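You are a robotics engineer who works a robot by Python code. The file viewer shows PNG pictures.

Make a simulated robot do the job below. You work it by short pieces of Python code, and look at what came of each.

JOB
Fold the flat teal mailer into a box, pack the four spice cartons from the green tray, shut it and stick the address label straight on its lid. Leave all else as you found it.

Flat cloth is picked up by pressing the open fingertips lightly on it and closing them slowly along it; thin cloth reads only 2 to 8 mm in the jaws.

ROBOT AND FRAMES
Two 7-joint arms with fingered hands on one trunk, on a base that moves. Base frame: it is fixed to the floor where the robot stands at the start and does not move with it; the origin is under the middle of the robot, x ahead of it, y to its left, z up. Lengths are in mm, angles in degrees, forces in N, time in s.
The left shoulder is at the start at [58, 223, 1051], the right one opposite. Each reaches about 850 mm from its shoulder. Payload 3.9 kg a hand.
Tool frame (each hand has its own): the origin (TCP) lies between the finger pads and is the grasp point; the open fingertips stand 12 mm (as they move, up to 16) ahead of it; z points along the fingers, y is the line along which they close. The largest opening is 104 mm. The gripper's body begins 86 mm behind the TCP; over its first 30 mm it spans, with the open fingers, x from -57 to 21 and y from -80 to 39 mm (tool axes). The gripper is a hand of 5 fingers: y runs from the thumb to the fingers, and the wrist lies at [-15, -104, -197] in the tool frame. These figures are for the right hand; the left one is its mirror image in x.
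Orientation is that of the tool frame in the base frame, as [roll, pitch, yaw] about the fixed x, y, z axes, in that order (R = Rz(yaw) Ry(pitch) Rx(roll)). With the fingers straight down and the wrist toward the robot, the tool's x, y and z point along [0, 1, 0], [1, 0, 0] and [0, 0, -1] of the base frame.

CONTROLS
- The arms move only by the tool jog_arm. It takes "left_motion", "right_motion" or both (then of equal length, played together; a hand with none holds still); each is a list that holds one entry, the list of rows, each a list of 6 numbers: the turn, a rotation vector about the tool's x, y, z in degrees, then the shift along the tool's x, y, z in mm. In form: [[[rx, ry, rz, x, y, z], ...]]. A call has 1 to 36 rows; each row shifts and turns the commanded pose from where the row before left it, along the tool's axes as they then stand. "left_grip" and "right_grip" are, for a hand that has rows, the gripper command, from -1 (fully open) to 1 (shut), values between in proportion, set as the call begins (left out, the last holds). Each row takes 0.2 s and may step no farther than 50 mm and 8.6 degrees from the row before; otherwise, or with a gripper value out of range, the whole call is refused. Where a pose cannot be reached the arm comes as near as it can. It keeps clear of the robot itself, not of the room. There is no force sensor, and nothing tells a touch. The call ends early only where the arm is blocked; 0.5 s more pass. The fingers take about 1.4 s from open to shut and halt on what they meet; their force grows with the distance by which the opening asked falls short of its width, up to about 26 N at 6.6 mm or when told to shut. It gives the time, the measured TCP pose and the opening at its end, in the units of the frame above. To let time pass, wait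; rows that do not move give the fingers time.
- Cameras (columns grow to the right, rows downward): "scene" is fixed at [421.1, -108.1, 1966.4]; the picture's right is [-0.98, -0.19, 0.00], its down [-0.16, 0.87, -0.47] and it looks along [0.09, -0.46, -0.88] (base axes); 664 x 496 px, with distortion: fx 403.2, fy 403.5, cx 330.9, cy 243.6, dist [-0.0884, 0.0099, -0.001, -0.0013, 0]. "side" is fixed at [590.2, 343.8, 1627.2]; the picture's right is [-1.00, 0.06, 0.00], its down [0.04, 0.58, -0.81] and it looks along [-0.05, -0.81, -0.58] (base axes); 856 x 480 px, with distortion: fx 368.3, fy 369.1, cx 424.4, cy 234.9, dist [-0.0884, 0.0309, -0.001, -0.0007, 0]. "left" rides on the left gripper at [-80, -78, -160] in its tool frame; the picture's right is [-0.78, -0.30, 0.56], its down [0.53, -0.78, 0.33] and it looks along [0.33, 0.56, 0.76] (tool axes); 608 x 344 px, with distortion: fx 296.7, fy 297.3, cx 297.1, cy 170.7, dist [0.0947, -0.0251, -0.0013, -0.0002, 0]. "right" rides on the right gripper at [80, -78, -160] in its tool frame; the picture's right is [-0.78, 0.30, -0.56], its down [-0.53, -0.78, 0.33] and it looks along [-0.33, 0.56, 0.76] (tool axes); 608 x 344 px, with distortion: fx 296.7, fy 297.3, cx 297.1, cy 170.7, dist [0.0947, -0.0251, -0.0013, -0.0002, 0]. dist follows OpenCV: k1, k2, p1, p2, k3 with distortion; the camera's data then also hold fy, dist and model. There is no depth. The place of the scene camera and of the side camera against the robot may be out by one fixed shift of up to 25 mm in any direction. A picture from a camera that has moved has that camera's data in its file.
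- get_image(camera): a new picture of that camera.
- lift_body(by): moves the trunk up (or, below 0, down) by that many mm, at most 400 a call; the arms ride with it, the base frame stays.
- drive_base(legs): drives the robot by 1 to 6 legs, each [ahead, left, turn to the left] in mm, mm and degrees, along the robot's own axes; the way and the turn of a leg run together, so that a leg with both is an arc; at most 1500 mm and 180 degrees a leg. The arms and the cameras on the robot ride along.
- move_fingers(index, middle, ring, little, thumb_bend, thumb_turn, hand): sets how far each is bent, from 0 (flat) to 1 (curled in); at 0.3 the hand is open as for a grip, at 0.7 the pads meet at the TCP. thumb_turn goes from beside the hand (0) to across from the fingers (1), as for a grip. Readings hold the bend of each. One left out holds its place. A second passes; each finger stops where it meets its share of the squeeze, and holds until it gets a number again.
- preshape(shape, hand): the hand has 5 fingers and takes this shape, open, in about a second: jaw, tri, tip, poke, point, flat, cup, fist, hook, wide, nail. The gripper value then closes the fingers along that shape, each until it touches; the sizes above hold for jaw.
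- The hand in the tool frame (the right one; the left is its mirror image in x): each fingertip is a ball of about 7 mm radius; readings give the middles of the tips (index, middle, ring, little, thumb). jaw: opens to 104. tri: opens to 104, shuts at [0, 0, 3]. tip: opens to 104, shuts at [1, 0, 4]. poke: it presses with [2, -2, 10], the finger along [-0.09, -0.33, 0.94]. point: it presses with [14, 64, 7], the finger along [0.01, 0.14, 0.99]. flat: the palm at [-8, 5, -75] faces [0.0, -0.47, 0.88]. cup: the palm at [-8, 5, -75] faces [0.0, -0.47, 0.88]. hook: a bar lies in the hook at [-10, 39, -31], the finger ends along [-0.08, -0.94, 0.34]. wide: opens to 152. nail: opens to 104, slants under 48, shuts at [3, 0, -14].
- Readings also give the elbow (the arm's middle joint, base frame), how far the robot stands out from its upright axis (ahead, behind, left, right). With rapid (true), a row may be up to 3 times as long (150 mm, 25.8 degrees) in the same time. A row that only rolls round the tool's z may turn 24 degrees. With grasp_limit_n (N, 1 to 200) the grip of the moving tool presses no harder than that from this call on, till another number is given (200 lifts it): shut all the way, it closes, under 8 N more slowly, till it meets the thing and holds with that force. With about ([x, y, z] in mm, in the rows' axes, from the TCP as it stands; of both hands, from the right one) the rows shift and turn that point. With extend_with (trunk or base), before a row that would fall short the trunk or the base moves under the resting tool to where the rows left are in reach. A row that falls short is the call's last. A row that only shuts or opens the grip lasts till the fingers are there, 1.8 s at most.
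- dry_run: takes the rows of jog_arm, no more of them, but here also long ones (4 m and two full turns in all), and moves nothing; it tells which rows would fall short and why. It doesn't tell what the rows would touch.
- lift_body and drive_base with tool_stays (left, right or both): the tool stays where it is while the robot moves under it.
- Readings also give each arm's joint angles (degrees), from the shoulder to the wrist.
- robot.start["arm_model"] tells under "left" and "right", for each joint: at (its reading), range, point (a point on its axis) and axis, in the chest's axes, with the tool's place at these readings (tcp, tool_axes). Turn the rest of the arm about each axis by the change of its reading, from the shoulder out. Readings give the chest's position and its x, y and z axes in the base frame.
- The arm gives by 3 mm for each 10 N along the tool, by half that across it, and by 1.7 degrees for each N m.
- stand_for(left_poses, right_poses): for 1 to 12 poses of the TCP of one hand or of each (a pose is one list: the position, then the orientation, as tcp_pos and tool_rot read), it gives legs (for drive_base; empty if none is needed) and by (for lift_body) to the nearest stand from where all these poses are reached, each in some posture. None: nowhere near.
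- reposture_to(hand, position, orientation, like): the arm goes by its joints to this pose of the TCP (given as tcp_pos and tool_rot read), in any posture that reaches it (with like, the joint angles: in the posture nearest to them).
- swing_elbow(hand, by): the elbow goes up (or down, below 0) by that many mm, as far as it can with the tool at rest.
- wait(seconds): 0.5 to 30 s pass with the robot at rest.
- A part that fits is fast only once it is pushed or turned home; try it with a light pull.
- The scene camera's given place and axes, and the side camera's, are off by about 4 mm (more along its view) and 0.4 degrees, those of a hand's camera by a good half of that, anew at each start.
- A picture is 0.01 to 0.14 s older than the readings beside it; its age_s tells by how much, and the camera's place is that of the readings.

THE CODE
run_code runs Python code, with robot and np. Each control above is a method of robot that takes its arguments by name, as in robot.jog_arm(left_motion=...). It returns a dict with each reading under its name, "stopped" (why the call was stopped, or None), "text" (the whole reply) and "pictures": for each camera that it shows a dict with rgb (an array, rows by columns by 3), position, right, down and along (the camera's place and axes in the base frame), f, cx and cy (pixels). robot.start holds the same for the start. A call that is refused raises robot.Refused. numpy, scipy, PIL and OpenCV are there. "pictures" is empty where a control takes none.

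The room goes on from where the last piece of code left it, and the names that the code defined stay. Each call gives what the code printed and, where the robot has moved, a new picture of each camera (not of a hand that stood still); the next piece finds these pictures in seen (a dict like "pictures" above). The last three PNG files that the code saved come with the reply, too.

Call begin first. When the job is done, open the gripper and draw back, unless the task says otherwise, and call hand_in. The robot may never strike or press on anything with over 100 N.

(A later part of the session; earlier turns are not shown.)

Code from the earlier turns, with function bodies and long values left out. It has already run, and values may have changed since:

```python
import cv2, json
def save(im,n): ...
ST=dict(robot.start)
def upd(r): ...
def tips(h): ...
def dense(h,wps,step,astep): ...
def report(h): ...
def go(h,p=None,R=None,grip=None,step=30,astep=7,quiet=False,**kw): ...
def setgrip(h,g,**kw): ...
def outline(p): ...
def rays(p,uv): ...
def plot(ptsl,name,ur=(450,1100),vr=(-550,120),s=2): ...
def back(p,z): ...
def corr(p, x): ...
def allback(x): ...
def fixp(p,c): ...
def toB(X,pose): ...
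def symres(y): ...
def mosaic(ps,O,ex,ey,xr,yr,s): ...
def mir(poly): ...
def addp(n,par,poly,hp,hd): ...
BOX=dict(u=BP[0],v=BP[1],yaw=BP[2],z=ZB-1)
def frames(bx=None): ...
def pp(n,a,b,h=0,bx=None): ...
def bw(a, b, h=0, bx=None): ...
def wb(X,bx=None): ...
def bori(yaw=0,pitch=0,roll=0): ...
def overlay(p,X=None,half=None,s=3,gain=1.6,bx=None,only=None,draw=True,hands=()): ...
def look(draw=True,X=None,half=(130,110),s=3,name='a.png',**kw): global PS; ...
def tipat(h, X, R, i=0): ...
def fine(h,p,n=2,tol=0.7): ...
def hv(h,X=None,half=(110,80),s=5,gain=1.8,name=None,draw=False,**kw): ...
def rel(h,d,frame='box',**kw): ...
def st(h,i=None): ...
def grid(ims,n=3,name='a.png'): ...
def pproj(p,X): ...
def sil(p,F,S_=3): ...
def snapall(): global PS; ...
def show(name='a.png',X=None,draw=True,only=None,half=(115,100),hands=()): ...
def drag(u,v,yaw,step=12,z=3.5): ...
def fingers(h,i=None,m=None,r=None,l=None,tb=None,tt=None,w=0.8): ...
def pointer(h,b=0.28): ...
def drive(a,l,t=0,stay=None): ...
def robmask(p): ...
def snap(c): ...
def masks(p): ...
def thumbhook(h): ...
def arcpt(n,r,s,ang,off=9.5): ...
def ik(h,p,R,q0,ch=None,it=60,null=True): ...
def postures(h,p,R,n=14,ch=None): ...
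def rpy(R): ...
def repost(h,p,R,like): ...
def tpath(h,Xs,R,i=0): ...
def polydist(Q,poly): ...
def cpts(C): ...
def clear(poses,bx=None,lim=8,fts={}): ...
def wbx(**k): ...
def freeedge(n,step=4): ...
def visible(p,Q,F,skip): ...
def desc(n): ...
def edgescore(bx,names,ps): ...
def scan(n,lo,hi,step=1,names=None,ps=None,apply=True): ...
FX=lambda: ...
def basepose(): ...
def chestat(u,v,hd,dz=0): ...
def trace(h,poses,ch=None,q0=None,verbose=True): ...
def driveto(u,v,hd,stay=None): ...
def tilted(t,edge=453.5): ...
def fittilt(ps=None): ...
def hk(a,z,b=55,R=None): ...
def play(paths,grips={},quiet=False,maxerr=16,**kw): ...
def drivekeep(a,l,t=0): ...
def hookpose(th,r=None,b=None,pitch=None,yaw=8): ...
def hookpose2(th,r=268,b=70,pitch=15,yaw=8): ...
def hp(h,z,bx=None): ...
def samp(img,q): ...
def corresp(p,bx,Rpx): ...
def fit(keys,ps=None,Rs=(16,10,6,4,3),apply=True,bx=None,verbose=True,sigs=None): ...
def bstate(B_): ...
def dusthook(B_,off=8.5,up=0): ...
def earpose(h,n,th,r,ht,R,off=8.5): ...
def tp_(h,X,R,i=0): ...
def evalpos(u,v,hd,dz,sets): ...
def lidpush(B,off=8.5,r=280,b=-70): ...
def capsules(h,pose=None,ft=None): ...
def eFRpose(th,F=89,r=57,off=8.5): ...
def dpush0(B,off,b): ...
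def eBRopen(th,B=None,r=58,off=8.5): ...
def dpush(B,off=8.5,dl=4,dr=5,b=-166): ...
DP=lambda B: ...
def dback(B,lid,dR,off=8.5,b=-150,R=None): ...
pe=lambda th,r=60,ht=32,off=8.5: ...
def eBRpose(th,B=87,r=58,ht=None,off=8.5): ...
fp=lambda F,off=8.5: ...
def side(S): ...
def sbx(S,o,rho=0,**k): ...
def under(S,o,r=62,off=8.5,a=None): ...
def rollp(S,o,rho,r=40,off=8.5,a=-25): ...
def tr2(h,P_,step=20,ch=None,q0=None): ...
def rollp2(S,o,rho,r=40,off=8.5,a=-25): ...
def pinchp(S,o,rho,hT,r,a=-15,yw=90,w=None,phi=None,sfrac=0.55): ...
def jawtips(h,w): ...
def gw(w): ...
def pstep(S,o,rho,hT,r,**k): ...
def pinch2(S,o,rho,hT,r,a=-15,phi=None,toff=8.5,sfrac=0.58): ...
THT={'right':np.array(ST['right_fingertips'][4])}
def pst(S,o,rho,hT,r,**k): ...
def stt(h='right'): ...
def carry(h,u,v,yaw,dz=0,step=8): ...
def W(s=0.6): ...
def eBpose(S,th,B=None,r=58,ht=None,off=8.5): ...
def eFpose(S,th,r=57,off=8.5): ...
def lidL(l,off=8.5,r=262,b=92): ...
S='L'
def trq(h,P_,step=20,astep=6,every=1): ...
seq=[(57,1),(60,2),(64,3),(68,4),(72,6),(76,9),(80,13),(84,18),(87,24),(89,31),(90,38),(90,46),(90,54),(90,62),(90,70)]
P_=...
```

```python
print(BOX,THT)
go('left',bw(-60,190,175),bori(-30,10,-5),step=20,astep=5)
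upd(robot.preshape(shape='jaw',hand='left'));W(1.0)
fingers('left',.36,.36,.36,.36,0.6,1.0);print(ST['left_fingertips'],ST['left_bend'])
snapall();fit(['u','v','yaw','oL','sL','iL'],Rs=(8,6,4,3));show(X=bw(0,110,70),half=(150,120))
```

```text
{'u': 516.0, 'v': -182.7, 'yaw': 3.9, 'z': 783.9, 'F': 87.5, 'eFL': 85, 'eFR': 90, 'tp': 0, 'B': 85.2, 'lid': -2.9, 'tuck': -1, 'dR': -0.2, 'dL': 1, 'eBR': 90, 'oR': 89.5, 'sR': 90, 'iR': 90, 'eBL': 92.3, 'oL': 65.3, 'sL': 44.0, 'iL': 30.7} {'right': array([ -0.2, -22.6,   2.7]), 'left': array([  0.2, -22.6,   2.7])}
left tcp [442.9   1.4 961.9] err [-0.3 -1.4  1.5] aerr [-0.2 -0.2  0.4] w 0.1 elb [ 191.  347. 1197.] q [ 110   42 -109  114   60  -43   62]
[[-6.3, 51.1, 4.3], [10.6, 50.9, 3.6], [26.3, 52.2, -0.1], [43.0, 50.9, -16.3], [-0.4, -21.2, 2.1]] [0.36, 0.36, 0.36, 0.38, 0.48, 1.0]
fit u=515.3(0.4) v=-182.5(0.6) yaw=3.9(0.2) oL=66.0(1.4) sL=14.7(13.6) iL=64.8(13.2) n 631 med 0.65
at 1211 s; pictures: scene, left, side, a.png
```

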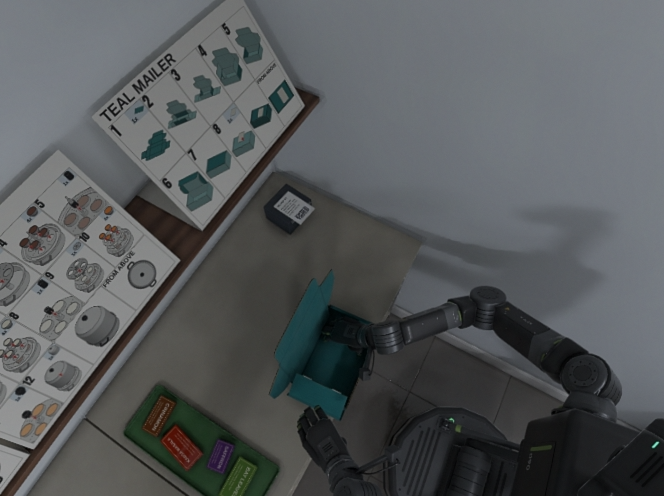

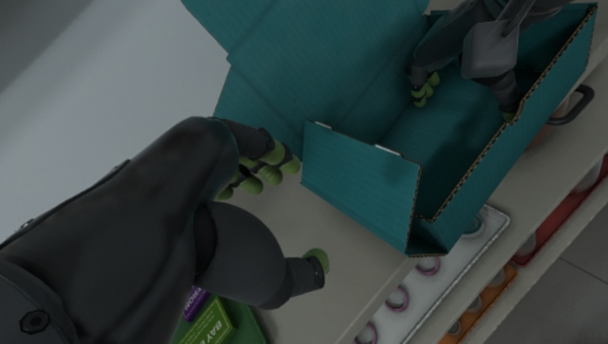

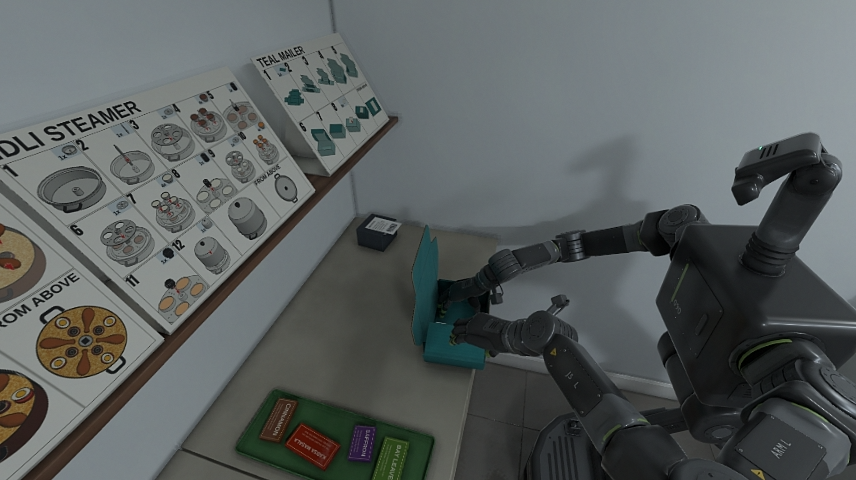

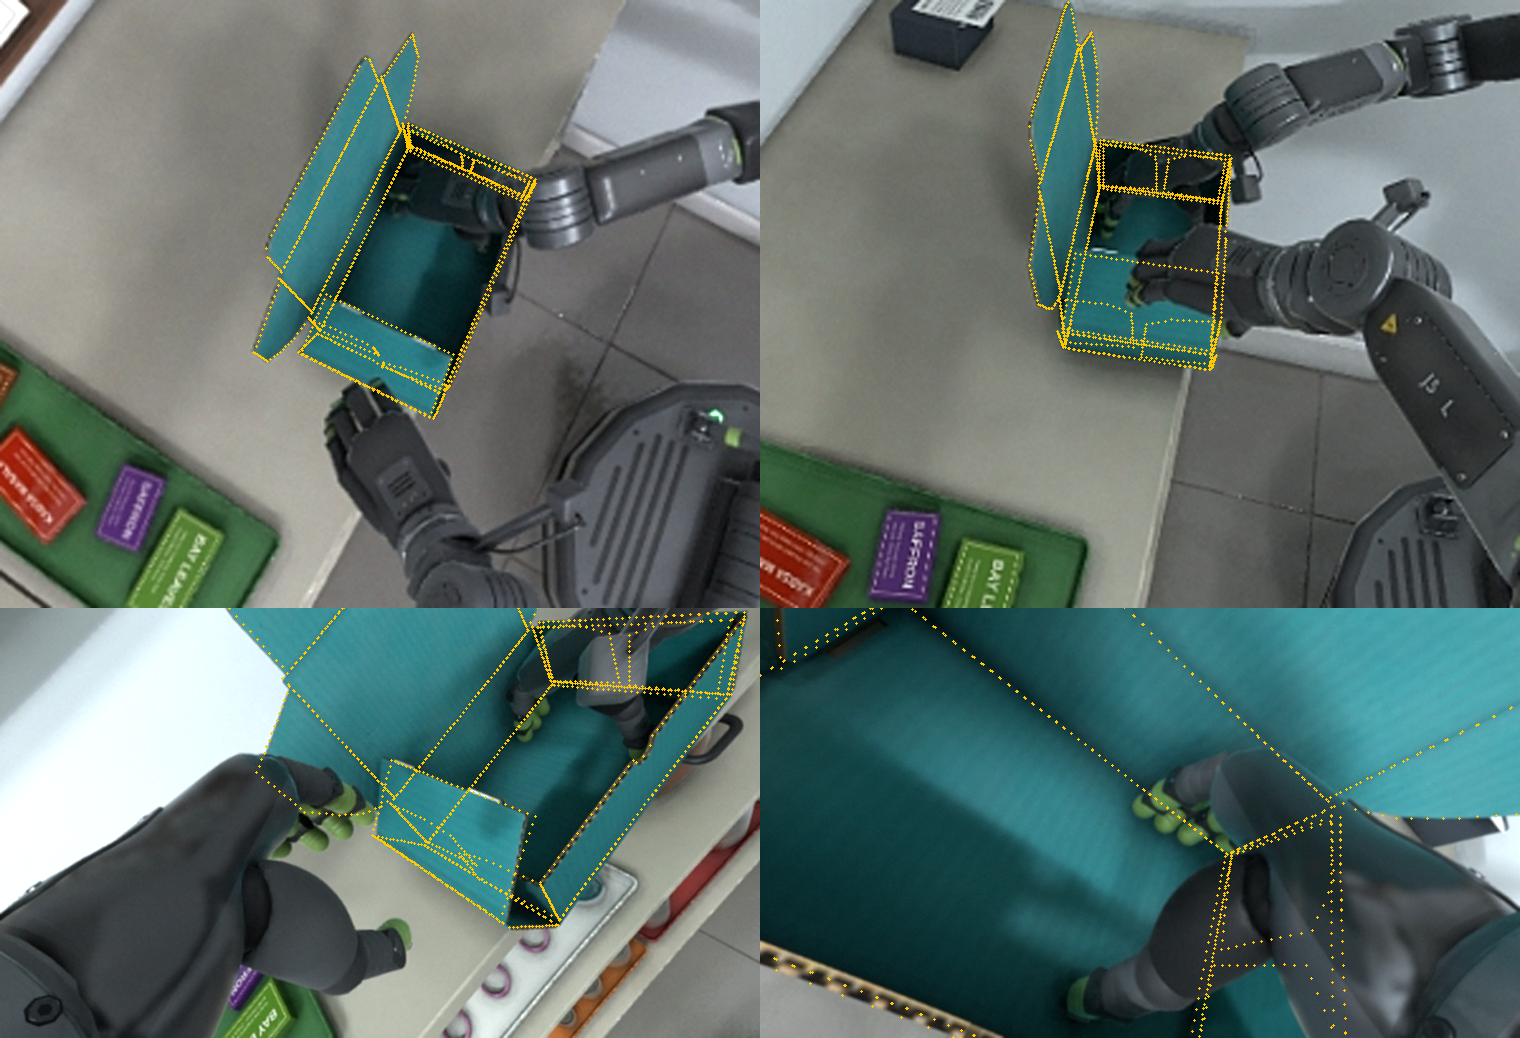

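```python
BOX.update(u=516,v=-182.5,oL=66,sL=42,iL=35,F=88,B=84.8,lid=-2.5)
THT['left']=np.array(ST['left_fingertips'][4])
print(pinch2(S,66,77,60,45,toff=15)[1::2])
def ftips(bd,h='left'):
    f=np.array(ST[h+'_fingertips']);f[:4,1]=59-129*(bd-0.3);f[3,1]-=2;return f
for phi in (38,44,50):
    po=pinch2(S,66,77,60,45,toff=15,phi=phi)[0]
    print(phi,clear({'left':po,'right':None},BOX,12).replace('r.','R.'))
for o,rho,hT,r,phi in [(72,79,60,45,42),(80,83,60,45,35),(89,90,60,45,None),(90,106,60,45,None),(90,120,54,45,None),(90,140,44,46,None),(90,160,33,48,None),(90,170,30,48,None)]:
    po,bd,bx,ph=pinch2(S,o,rho,hT,r,toff=6.5,phi=phi)
    print(o,rho,round(bd,2),round(ph),clear({'left':po},bx,6,{'left':ftips(bd)}),clear({'left':po,'right':None},bx,-20,{'left':ftips(bd)}))
po=pinch2(S,66,77,60,45,toff=15,phi=44)[0];pre=(po[0]-po[1][:,2]*60,po[1])
print(wb(pre[0]),tr2('left',[(bw(-40,220,170),bori(-60,25,0)),pre,po]))
```

```text
(np.float64(0.3473892690551651), np.float64(56.897764014626894))
38 l.th-oL:2 l.th-sL:8 l.f0-iL:-9 l.f3-iL:-6 l.f2-iL:-7 l.f1-iL:-8 R.f0-base:-3 R.f2-base:0 R.f1-base:-3 R.th-base:-7 R.th-F:11 R.f0-B:9 R.f2-B:9 R.f1-B:9 R.f0-table:1 R.f2-table:4 R.f1-table:1 R.th-table:-2 HANDS f0-cam:88
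44 l.th-oL:2 l.th-sL:8 l.f0-iL:-7 l.f3-iL:0 l.f2-iL:-9 l.f1-iL:-7 R.f0-base:-3 R.f2-base:0 R.f1-base:-3 R.th-base:-7 R.th-F:11 R.f0-B:9 R.f2-B:9 R.f1-B:9 R.f0-table:1 R.f2-table:4 R.f1-table:1 R.th-table:-2 HANDS f0-cam:91
50 l.th-oL:2 l.th-sL:9 l.f0-iL:-6 l.f3-iL:7 l.f2-iL:-7 l.f1-iL:-7 R.f0-base:-3 R.f2-base:0 R.f1-base:-3 R.th-base:-7 R.th-F:11 R.f0-B:9 R.f2-B:9 R.f1-B:9 R.f0-table:1 R.f2-table:4 R.f1-table:1 R.th-table:-2 HANDS f0-cam:92
72 79 0.4 42 l.th-oL:-5 l.th-sL:2 l.f0-iL:-9 l.f3-iL:3 l.f2-iL:-7 l.f1-iL:-9 HANDS f0-cam:79
80 83 0.41 35 l.th-eFL:2 l.th-oL:-5 l.th-sL:2 l.f0-iL:-7 l.f2-iL:-6 l.f1-iL:-8 HANDS f0-cam:67
89 90 0.42 28 l.th-eFL:-6 l.th-oL:-6 l.th-sL:2 l.f0-iL:-2 l.f2-iL:0 l.f1-iL:-2 HANDS f0-cam:59
90 106 0.45 15 l.th-eFL:-7 l.th-oL:-6 l.th-sL:1 l.f0-iL:-2 l.f2-iL:0 l.f1-iL:-2 HANDS f0-cam:57
90 120 0.48 10 l.th-eFL:-7 l.th-oL:-6 l.th-sL:2 l.f0-iL:-2 l.f2-iL:0 l.f1-iL:-2 HANDS palm-cam:56
90 140 0.53 4 l.th-eFL:-7 l.th-oL:-6 l.th-sL:2 l.f0-iL:-2 l.f2-iL:0 l.f1-iL:-1 HANDS palm-cam:55
90 160 0.62 2 l.th-eFL:-7 l.th-oL:-6 l.th-sL:1 l.f0-iL:-1 l.f3-iL:2 l.f2-iL:0 l.f1-iL:-1 HANDS palm-cam:59
90 170 0.68 1 l.th-eFL:-7 l.th-oL:-6 l.th-sL:0 l.f0-iL:-1 l.f3-iL:0 l.f2-iL:0 l.f1-iL:-1 HANDS palm-cam:61
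[-14.6 187.  106.6] end [ 49.  12. -25.  56. 105. -79. -84.] minm 30 maxdq 28 err 0 elbv 206..374
at 1211 s; pictures: none, as the robot has not moved
```

```python
po=pinch2(S,66,77,60,45,toff=15,phi=52)[0];pre=(po[0]-po[1][:,2]*55,po[1])
P_=[(bw(-40,215,170),bori(-60,25,0)),pre]
for q in dense('left',P_+[po],30,15): print(clear({'left':q},BOX,10),end='|')
trq('left',P_+[po],every=3)
play({'left':dense('left',P_,18,5)})
play({'left':dense('left',[po],6,5)})
snapall();fit(['u','v','yaw','oL','iL'],Rs=(8,6,4,3));show(X=bw(0,130,70),half=(150,120));print(wb(tips('left')[4]),wb(tips('left')[1]))
```

```text
|||||||l.th-oL:2 l.th-sL:9 l.f0-iL:-9 l.f3-iL:9 l.f2-iL:-5 l.f1-iL:-9|0 [ 86.  45. -80. 114.  60. -53.  41.] 0 [ 181.  365. 1097.]
3 [ 69.  47. -62. 109.  73. -47.   7.] 0 [ 155.  372. 1038.]
6 [ 53.  41. -42.  99.  92. -51. -31.] 0 [143. 347. 971.]
9 [ 43.  24. -21.  82. 101. -69. -60.] 0 [149. 268. 904.]
12 [ 48.  14. -17.  55. 111. -86. -84.] 0 [186. 221. 913.]
15 [ 47.   9. -19.  50. 108. -83. -89.] 0 [189. 193. 906.]
left tcp [489.7   5.2 884.1] err [ 1.2 -1.9 -0.4] aerr [-0.1 -0.2  0.3] w 57.0 elb [194. 278. 960.] q [ 57  27 -51  55 143 -72 -95]
left tcp [491.3 -39.  851.1] err [-0.1 -2.9  0.5] aerr [ 0.  -0.2  0.3] w 57.0 elb [197. 244. 943.] q [ 55  20 -51  51 140 -70 -98]
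fit u=515.1(0.3) v=-182.3(0.8) yaw=3.9(0.2) oL=71.0(1.1) iL=37.4(2.0) n 709 med 0.62
[-14.4 156.   47.7] [ -1.9 110.2 103.3]
at 1217 s; pictures: scene, left, side, a.png
```

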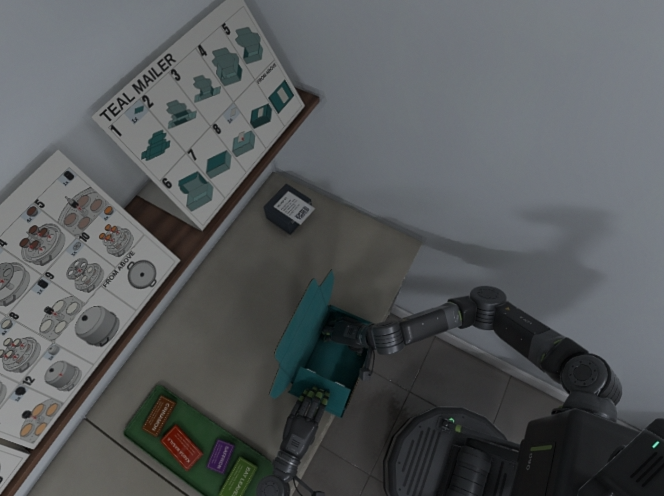

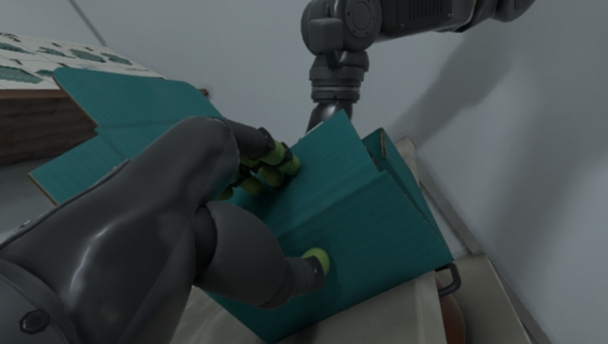

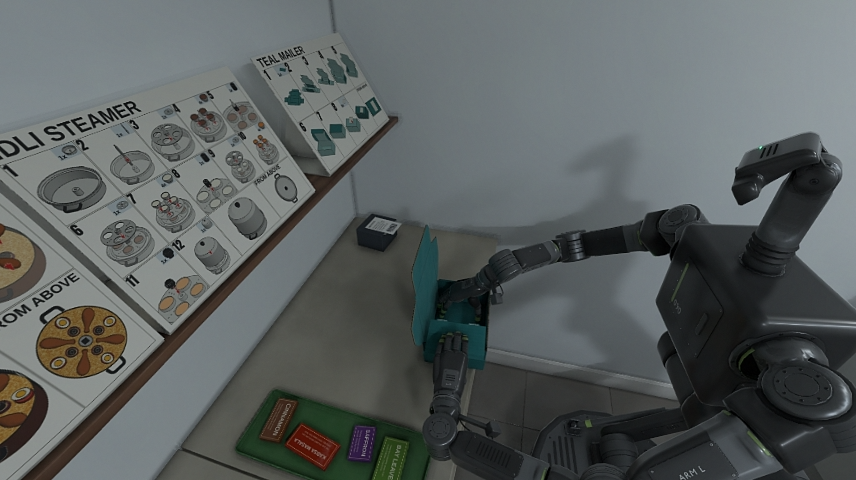

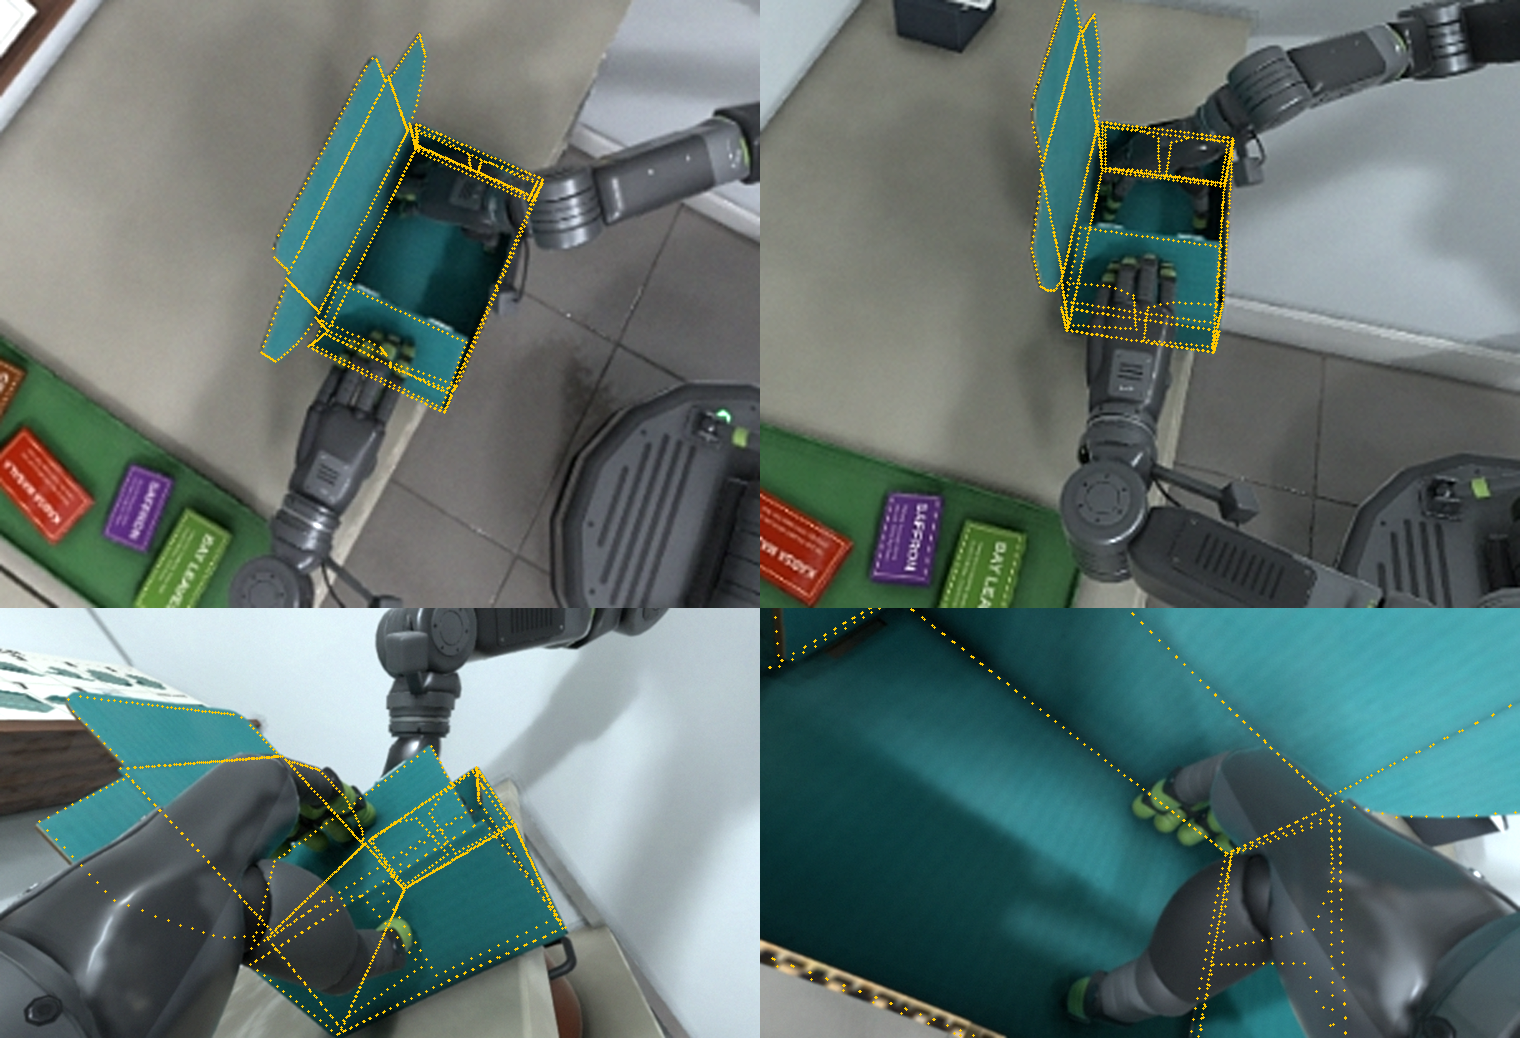

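```python
BOX.update(u=516,v=-182.5)
P_=[pinch2(S,o,rho,60,45,toff=8)[0] for o,rho in[(72,80),(80,84),(89,91),(90,106),(90,130),(90,170)]]
print(tr2('left',P_))
for o,rho,tf in [(72,80,10),(78,83,8.5),(84,87,8),(89,92,7.5)]: pst(S,o,rho,60,45,toff=tf)
pst(S,90,106,60,45,toff=6.5)
BOX.update(oL=90,sL=60,iL=44,eFL=89)
snapall();fit(['u','v','yaw','oL','iL'],Rs=(8,6,4,3));show(X=bw(0,110,70),half=(150,120))
```

```text
end [ 85. -11. -87.  38.  79. -87. -43.] minm 12 maxdq 31 err 0 elbv 74..220
80 bend 0.38 [0.38, 0.38, 0.38, 0.38, 0.49, 1.0] thumb [-15. 146.  53.] mid [ -4. 101. 107.] err [ 0.  -3.1  0.2]
83 bend 0.4 [0.39, 0.4, 0.39, 0.4, 0.48, 1.0] thumb [-14. 139.  56.] mid [ -2.  89. 102.] err [ 0.9 -2.8  0.8]
87 bend 0.41 [0.4, 0.38, 0.4, 0.42, 0.58, 1.0] thumb [-11. 133.  60.] mid [ 0. 77. 98.] err [ 2.5 -1.2  1.7]
92 bend 0.42 [0.41, 0.4, 0.41, 0.41, 0.55, 1.0] thumb [-12. 130.  59.] mid [-2. 68. 87.] err [ 2.  -1.4  0.9]
106 bend 0.45 [0.45, 0.44, 0.45, 0.45, 0.54, 1.0] thumb [-12. 129.  60.] mid [-2. 68. 74.] err [ 1.2 -0.8  1. ]
fit u=515.0(0.3) v=-181.6(0.8) yaw=4.1(0.2) oL=95.3(0.9) iL=38.8(1.4) n 629 med 0.68
at 1231 s; pictures: scene, right, left, side, a.png
```

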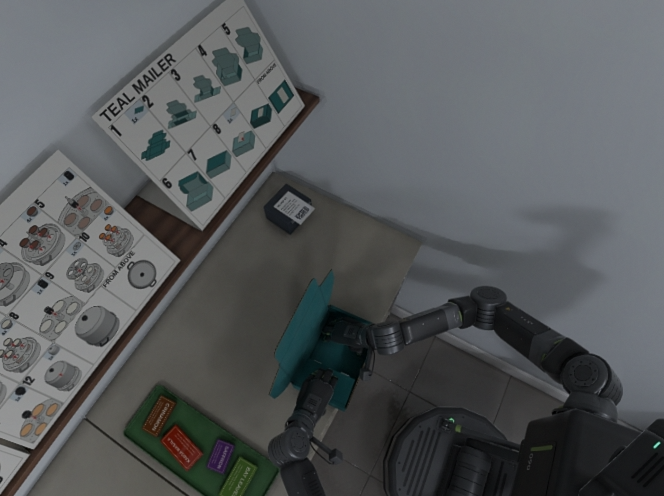

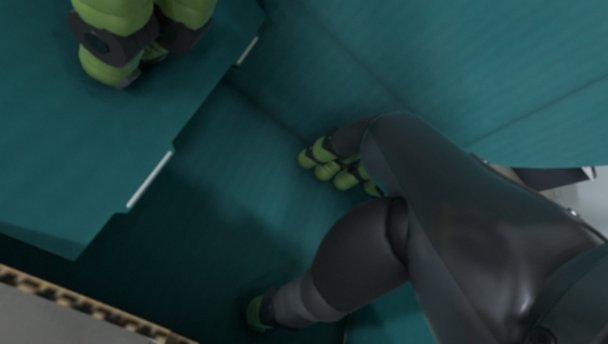

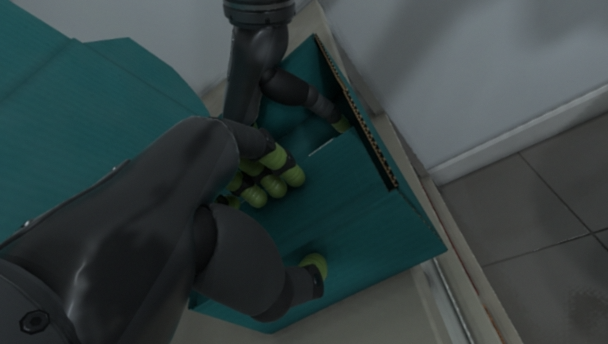

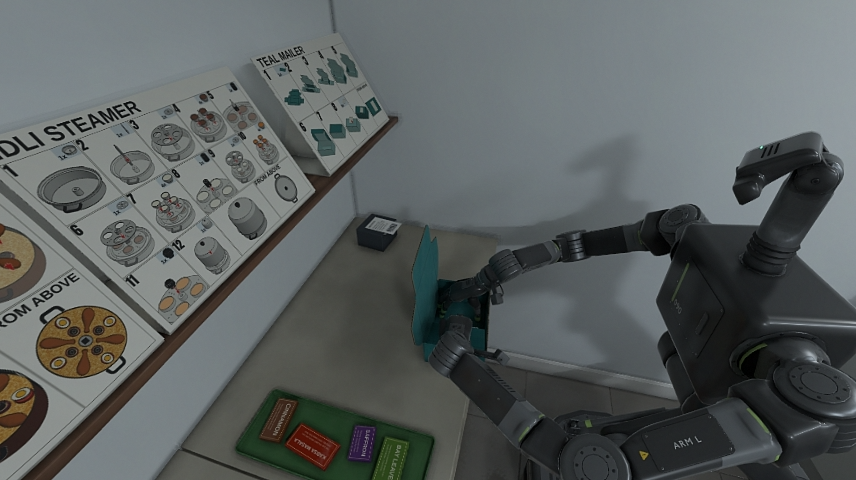

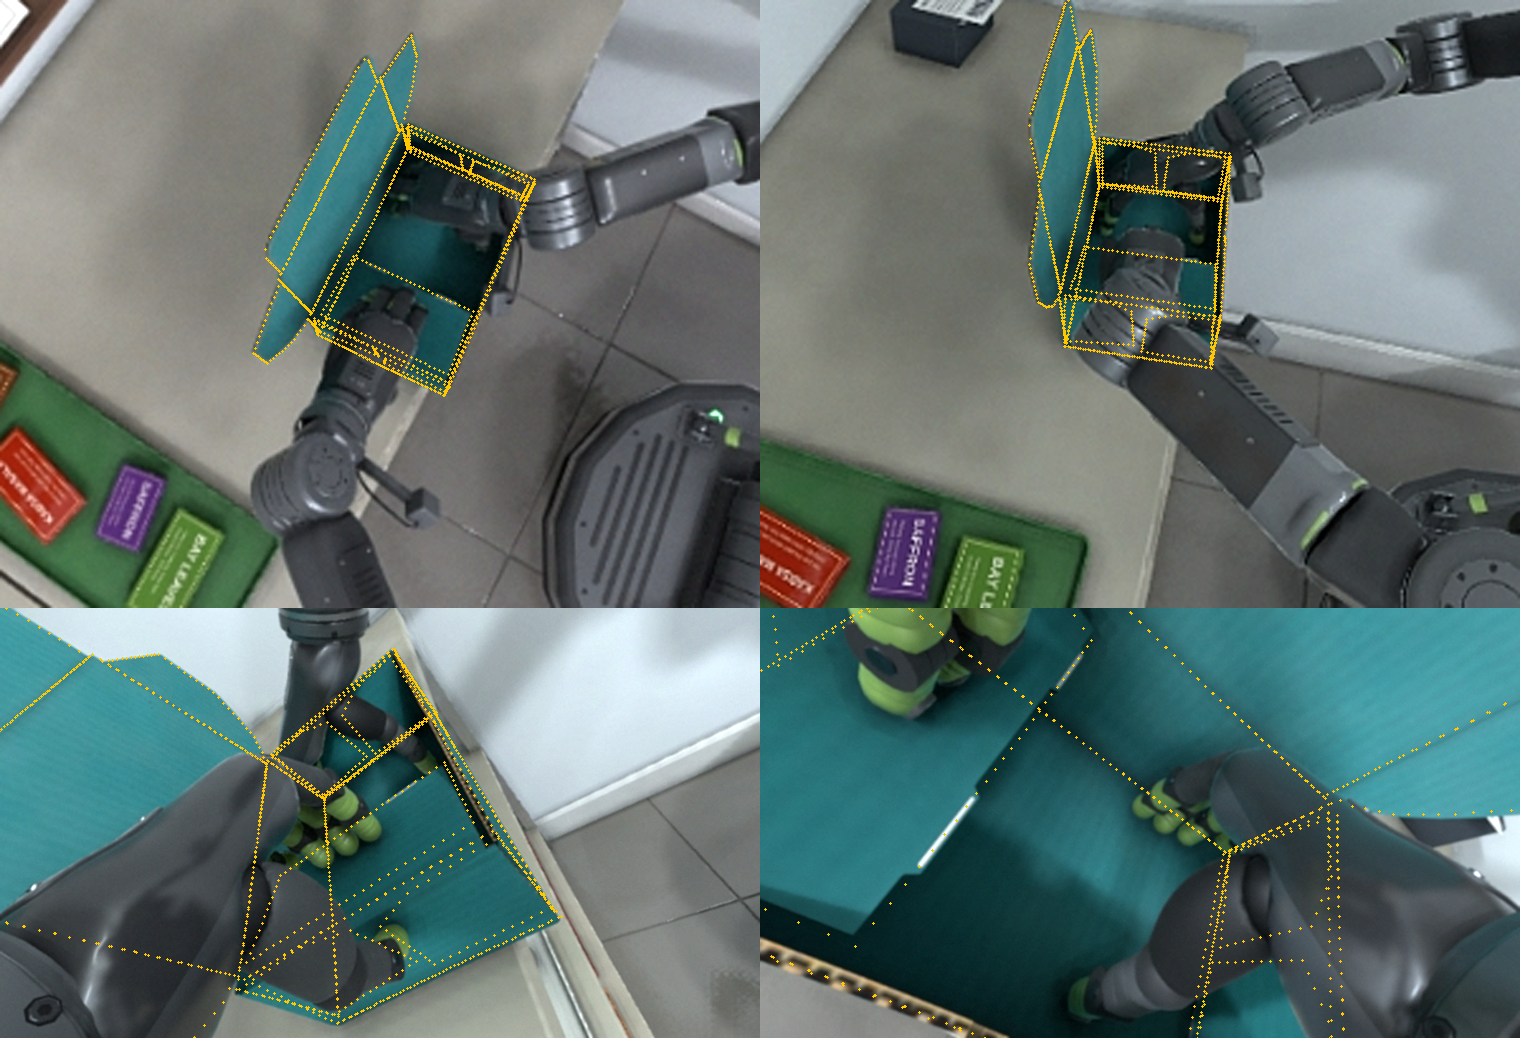

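```python
BOX.update(u=516,v=-182.5,yaw=3.9)
for rho,hT,r in [(120,54,45),(130,49,45),(140,44,46),(150,38,47)]: pst(S,90,rho,hT,r,toff=6.5)
report('left')
BOX.update(oL=90,sL=85,iL=65)
snapall();show(X=bw(0,110,50),half=(150,120),draw=False)
```

```text
120 bend 0.48 [0.47, 0.51, 0.47, 0.44, 0.54, 1.0] thumb [-16. 129.  57.] mid [-4. 73. 65.] err [ 0.1 -2.3  3.9]
130 bend 0.5 [0.5, 0.51, 0.5, 0.42, 0.52, 1.0] thumb [-14. 131.  49.] mid [-3. 72. 56.] err [ 1.3 -1.6  2.3]
140 bend 0.53 [0.53, 0.54, 0.53, 0.43, 0.53, 1.0] thumb [-11. 130.  44.] mid [-4. 74. 47.] err [ 0.7 -2.6  1. ]
150 bend 0.57 [0.59, 0.58, 0.57, 0.45, 0.53, 1.0] thumb [-14. 130.  38.] mid [-0. 83. 38.] err [ 2.  -1.9  1.6]
left tcp [496.2 -79.2 826.7] err [ 2.  -1.9  1.6] aerr [-0.4 -0.1 -0. ] w 32.7 elb [ 262.  222. 1044.] q [ 77  16 -81  62 106 -60 -56]
at 1240 s; pictures: scene, right, left, side, a.png
```

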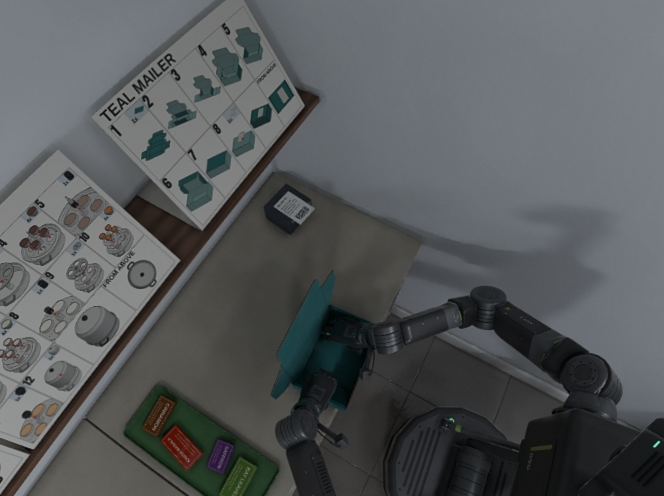

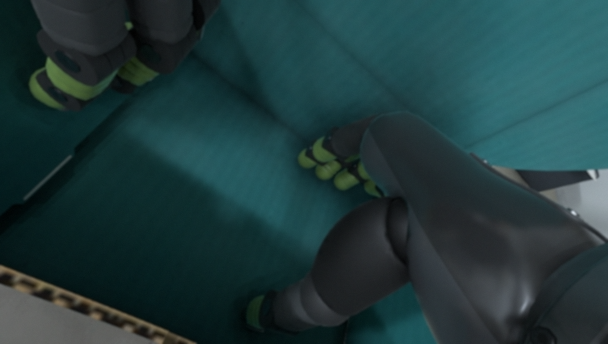

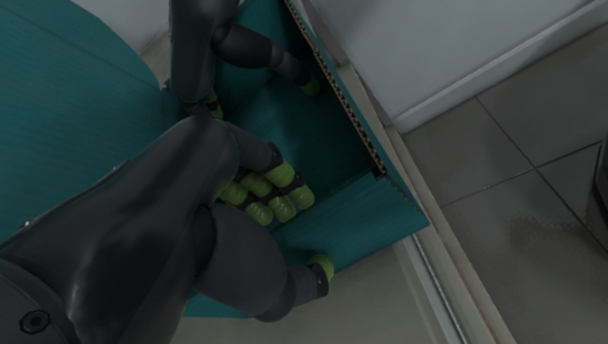

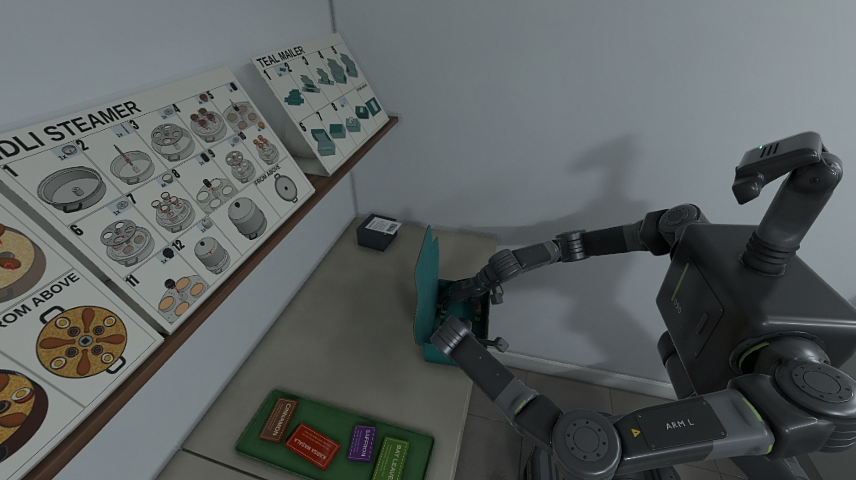

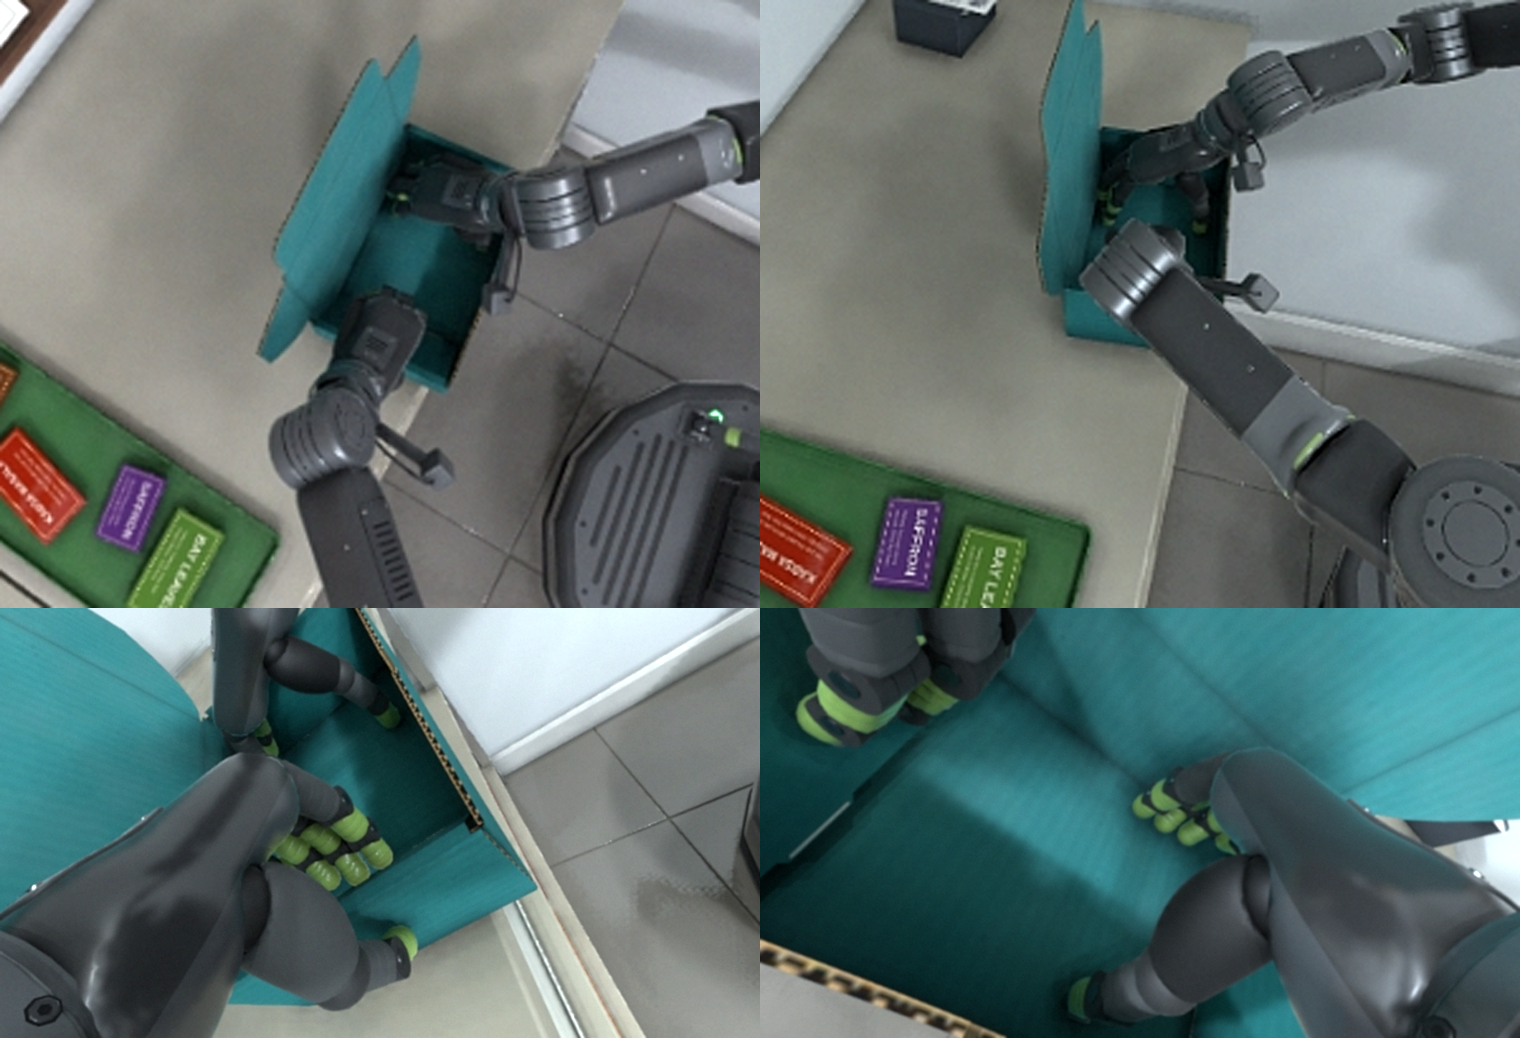

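```python
for rho,hT,r in [(160,33,48),(170,30,48)]: pst(S,90,rho,hT,r,toff=6.5)
report('left')
BOX.update(oL=90,sL=90,iL=80,B=87)
snapall();fit(['u','v','yaw','B','lid','F'],Rs=(10,6,4,3));show(X=bw(0,110,50),half=(150,120),draw=False)
save(np.clip(cv2.resize(PS['right']['rgb'][:260,:300],None,fx=3,fy=3).astype(float)*2.5,0,255).astype(np.uint8),'b.png')
```

```text
160 bend 0.62 [0.6, 0.63, 0.62, 0.62, 0.57, 1.0] thumb [-13. 130.  32.] mid [-2. 89. 32.] err [ 1.3 -1.6  0.2]
170 bend 0.68 [0.68, 0.66, 0.68, 0.68, 0.58, 1.0] thumb [-12. 132.  33.] mid [-2. 95. 30.] err [ 1.4 -1.8  4.5]
left tcp [495.6 -79.2 821. ] err [ 1.4 -1.8  4.5] aerr [-0.2 -0.1  0.2] w 22.4 elb [ 260.  212. 1043.] q [ 78  14 -82  61 104 -60 -55]
fit u=515.3(0.5) v=-183.0(0.8) yaw=3.9(0.2) B=84.5(0.9) lid=-0.2(1.2) F=89.0(0.8) n 551 med 0.6
at 1245 s; pictures: scene, left, side, a.png, b.png
```

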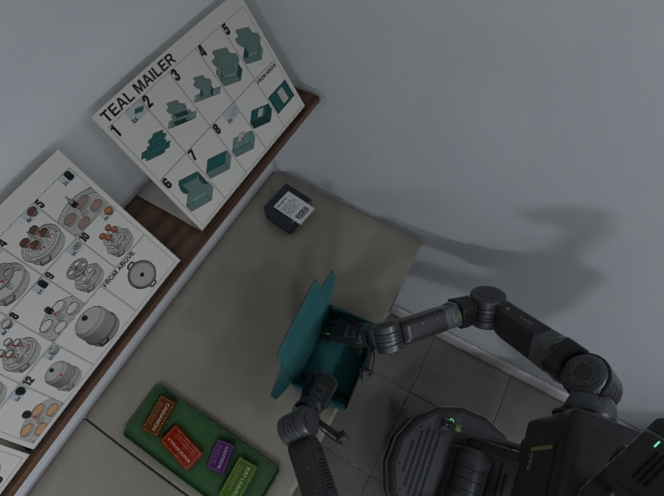

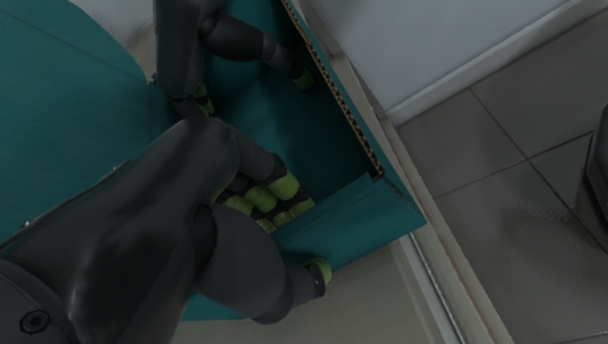

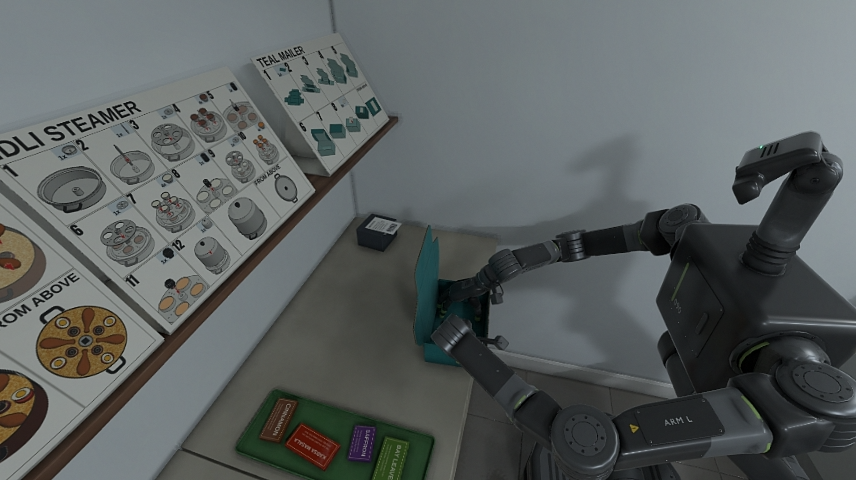

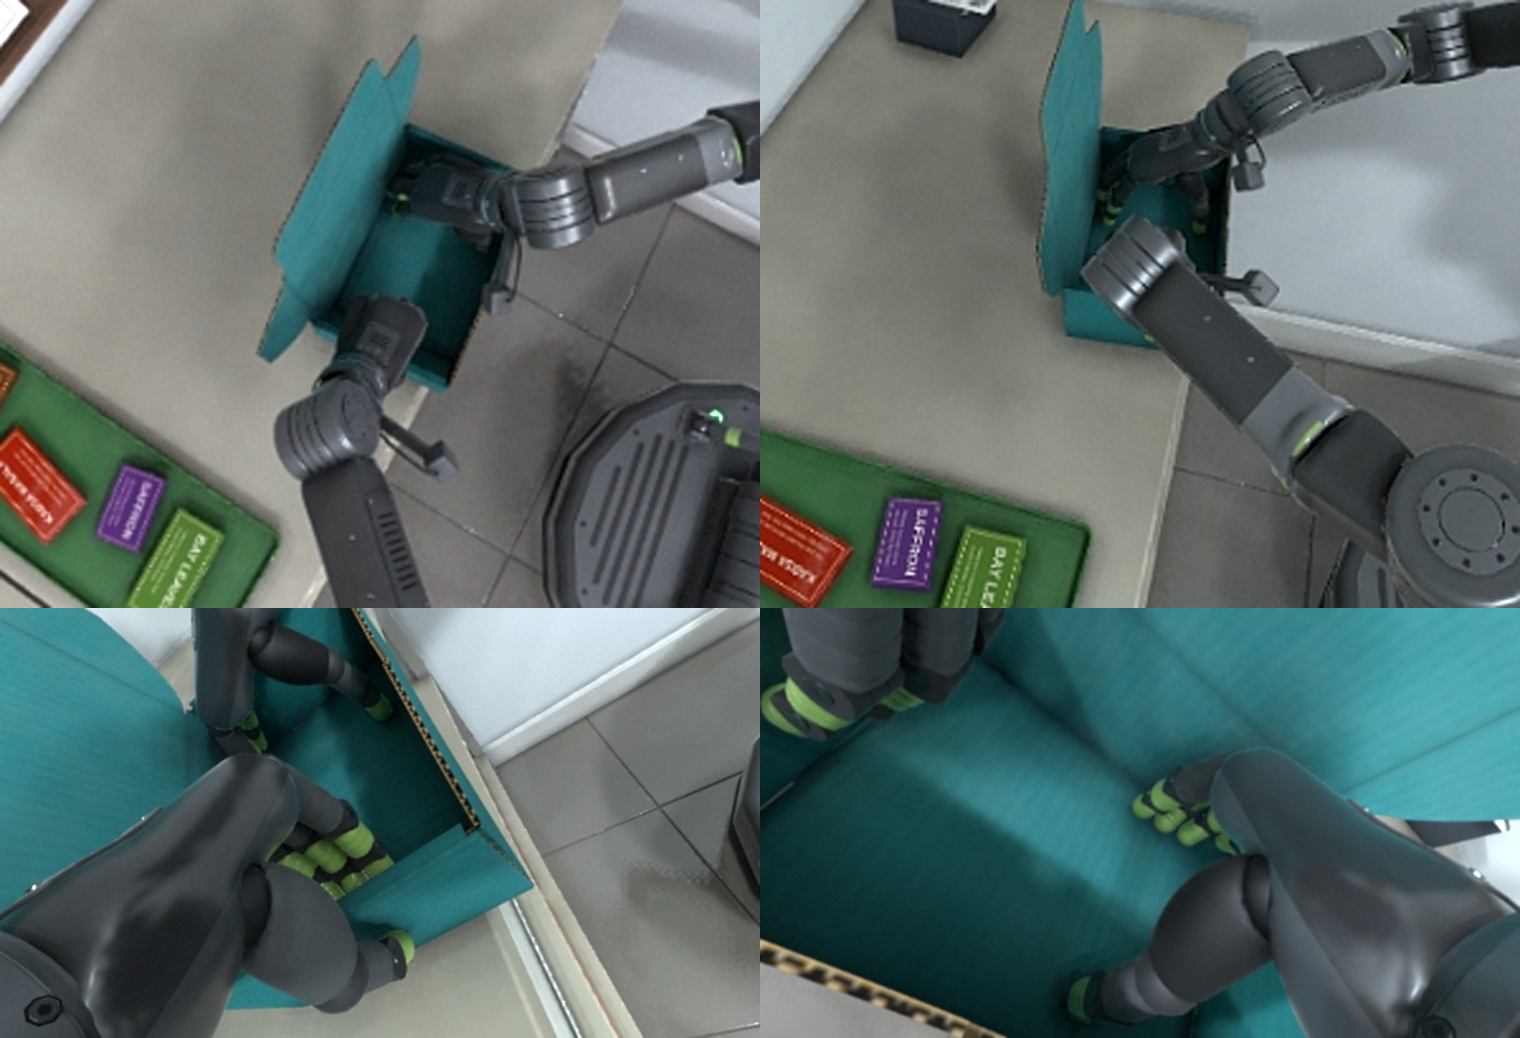

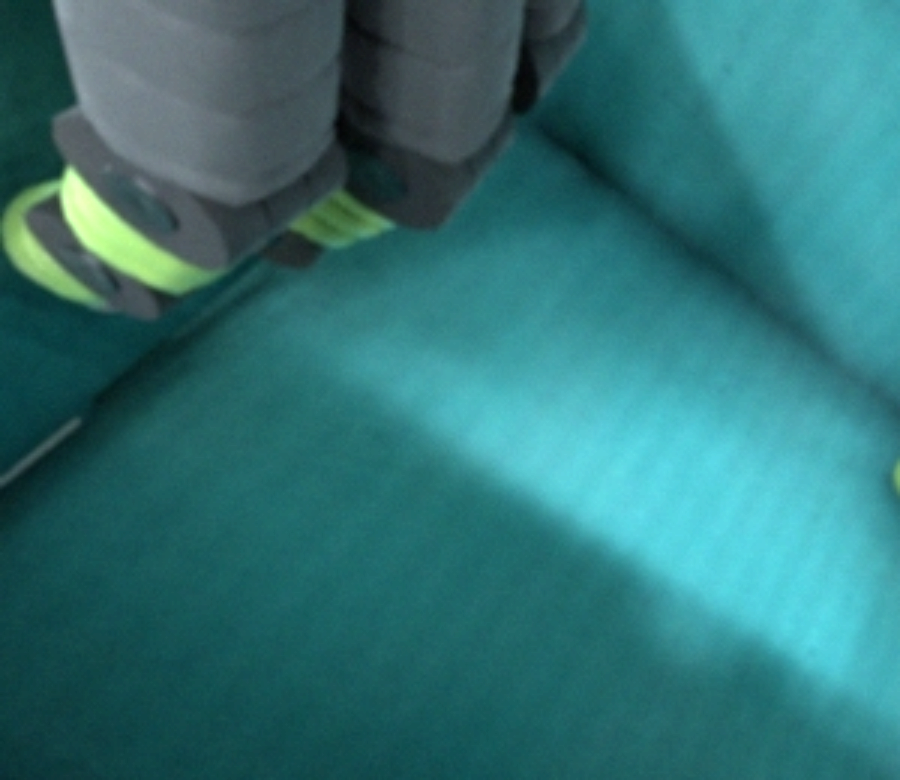

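```python
fingers('left',.75,.75,.75,.75,w=0.3);t=tips('left');print(ST['left_bend'],wb(t[4]).round(0),wb(t[1]).round(0));report('left')
go('right',bw(0,-45,8),bori(1,0,0),step=3);go('right',bw(-2,-40,22),step=6)
setgrip('left',gw(56),grasp_limit_n=200)
snapall();show(X=bw(0,110,50),half=(150,120),draw=False);t=tips('left');print(wb(t[4]).round(0),wb(t[1]).round(0))
```

```text
[0.74, 0.73, 0.75, 0.75, 0.58, 1.0] [-13. 134.  30.] [ -3. 101.  33.]
left tcp [494.3 -83.4 817.9] err [ 0.1 -6.1  1.4] aerr [ 0.   0.  -0.2] w 17.8 elb [ 263.  211. 1044.] q [ 78  14 -82  60 104 -60 -55]
right tcp [ 518.4 -229.   795.1] err [ 0.  -1.1  1.7] aerr [ 0.1 -0.4  0.2] w 94.3 elb [ 212. -469.  933.] q [ 46  34 -48  98  26 -77  45]
right tcp [ 515.6 -222.5  809.1] err [-0.4  0.5  1.7] aerr [ 0.1 -0.1  0.2] w 94.3 elb [ 220. -467.  937.] q [ 48  33 -48  99  27 -80  46]
[-14. 140.  27.] [-2. 70. 29.]
at 1253 s; pictures: scene, right, left, side, a.png
```

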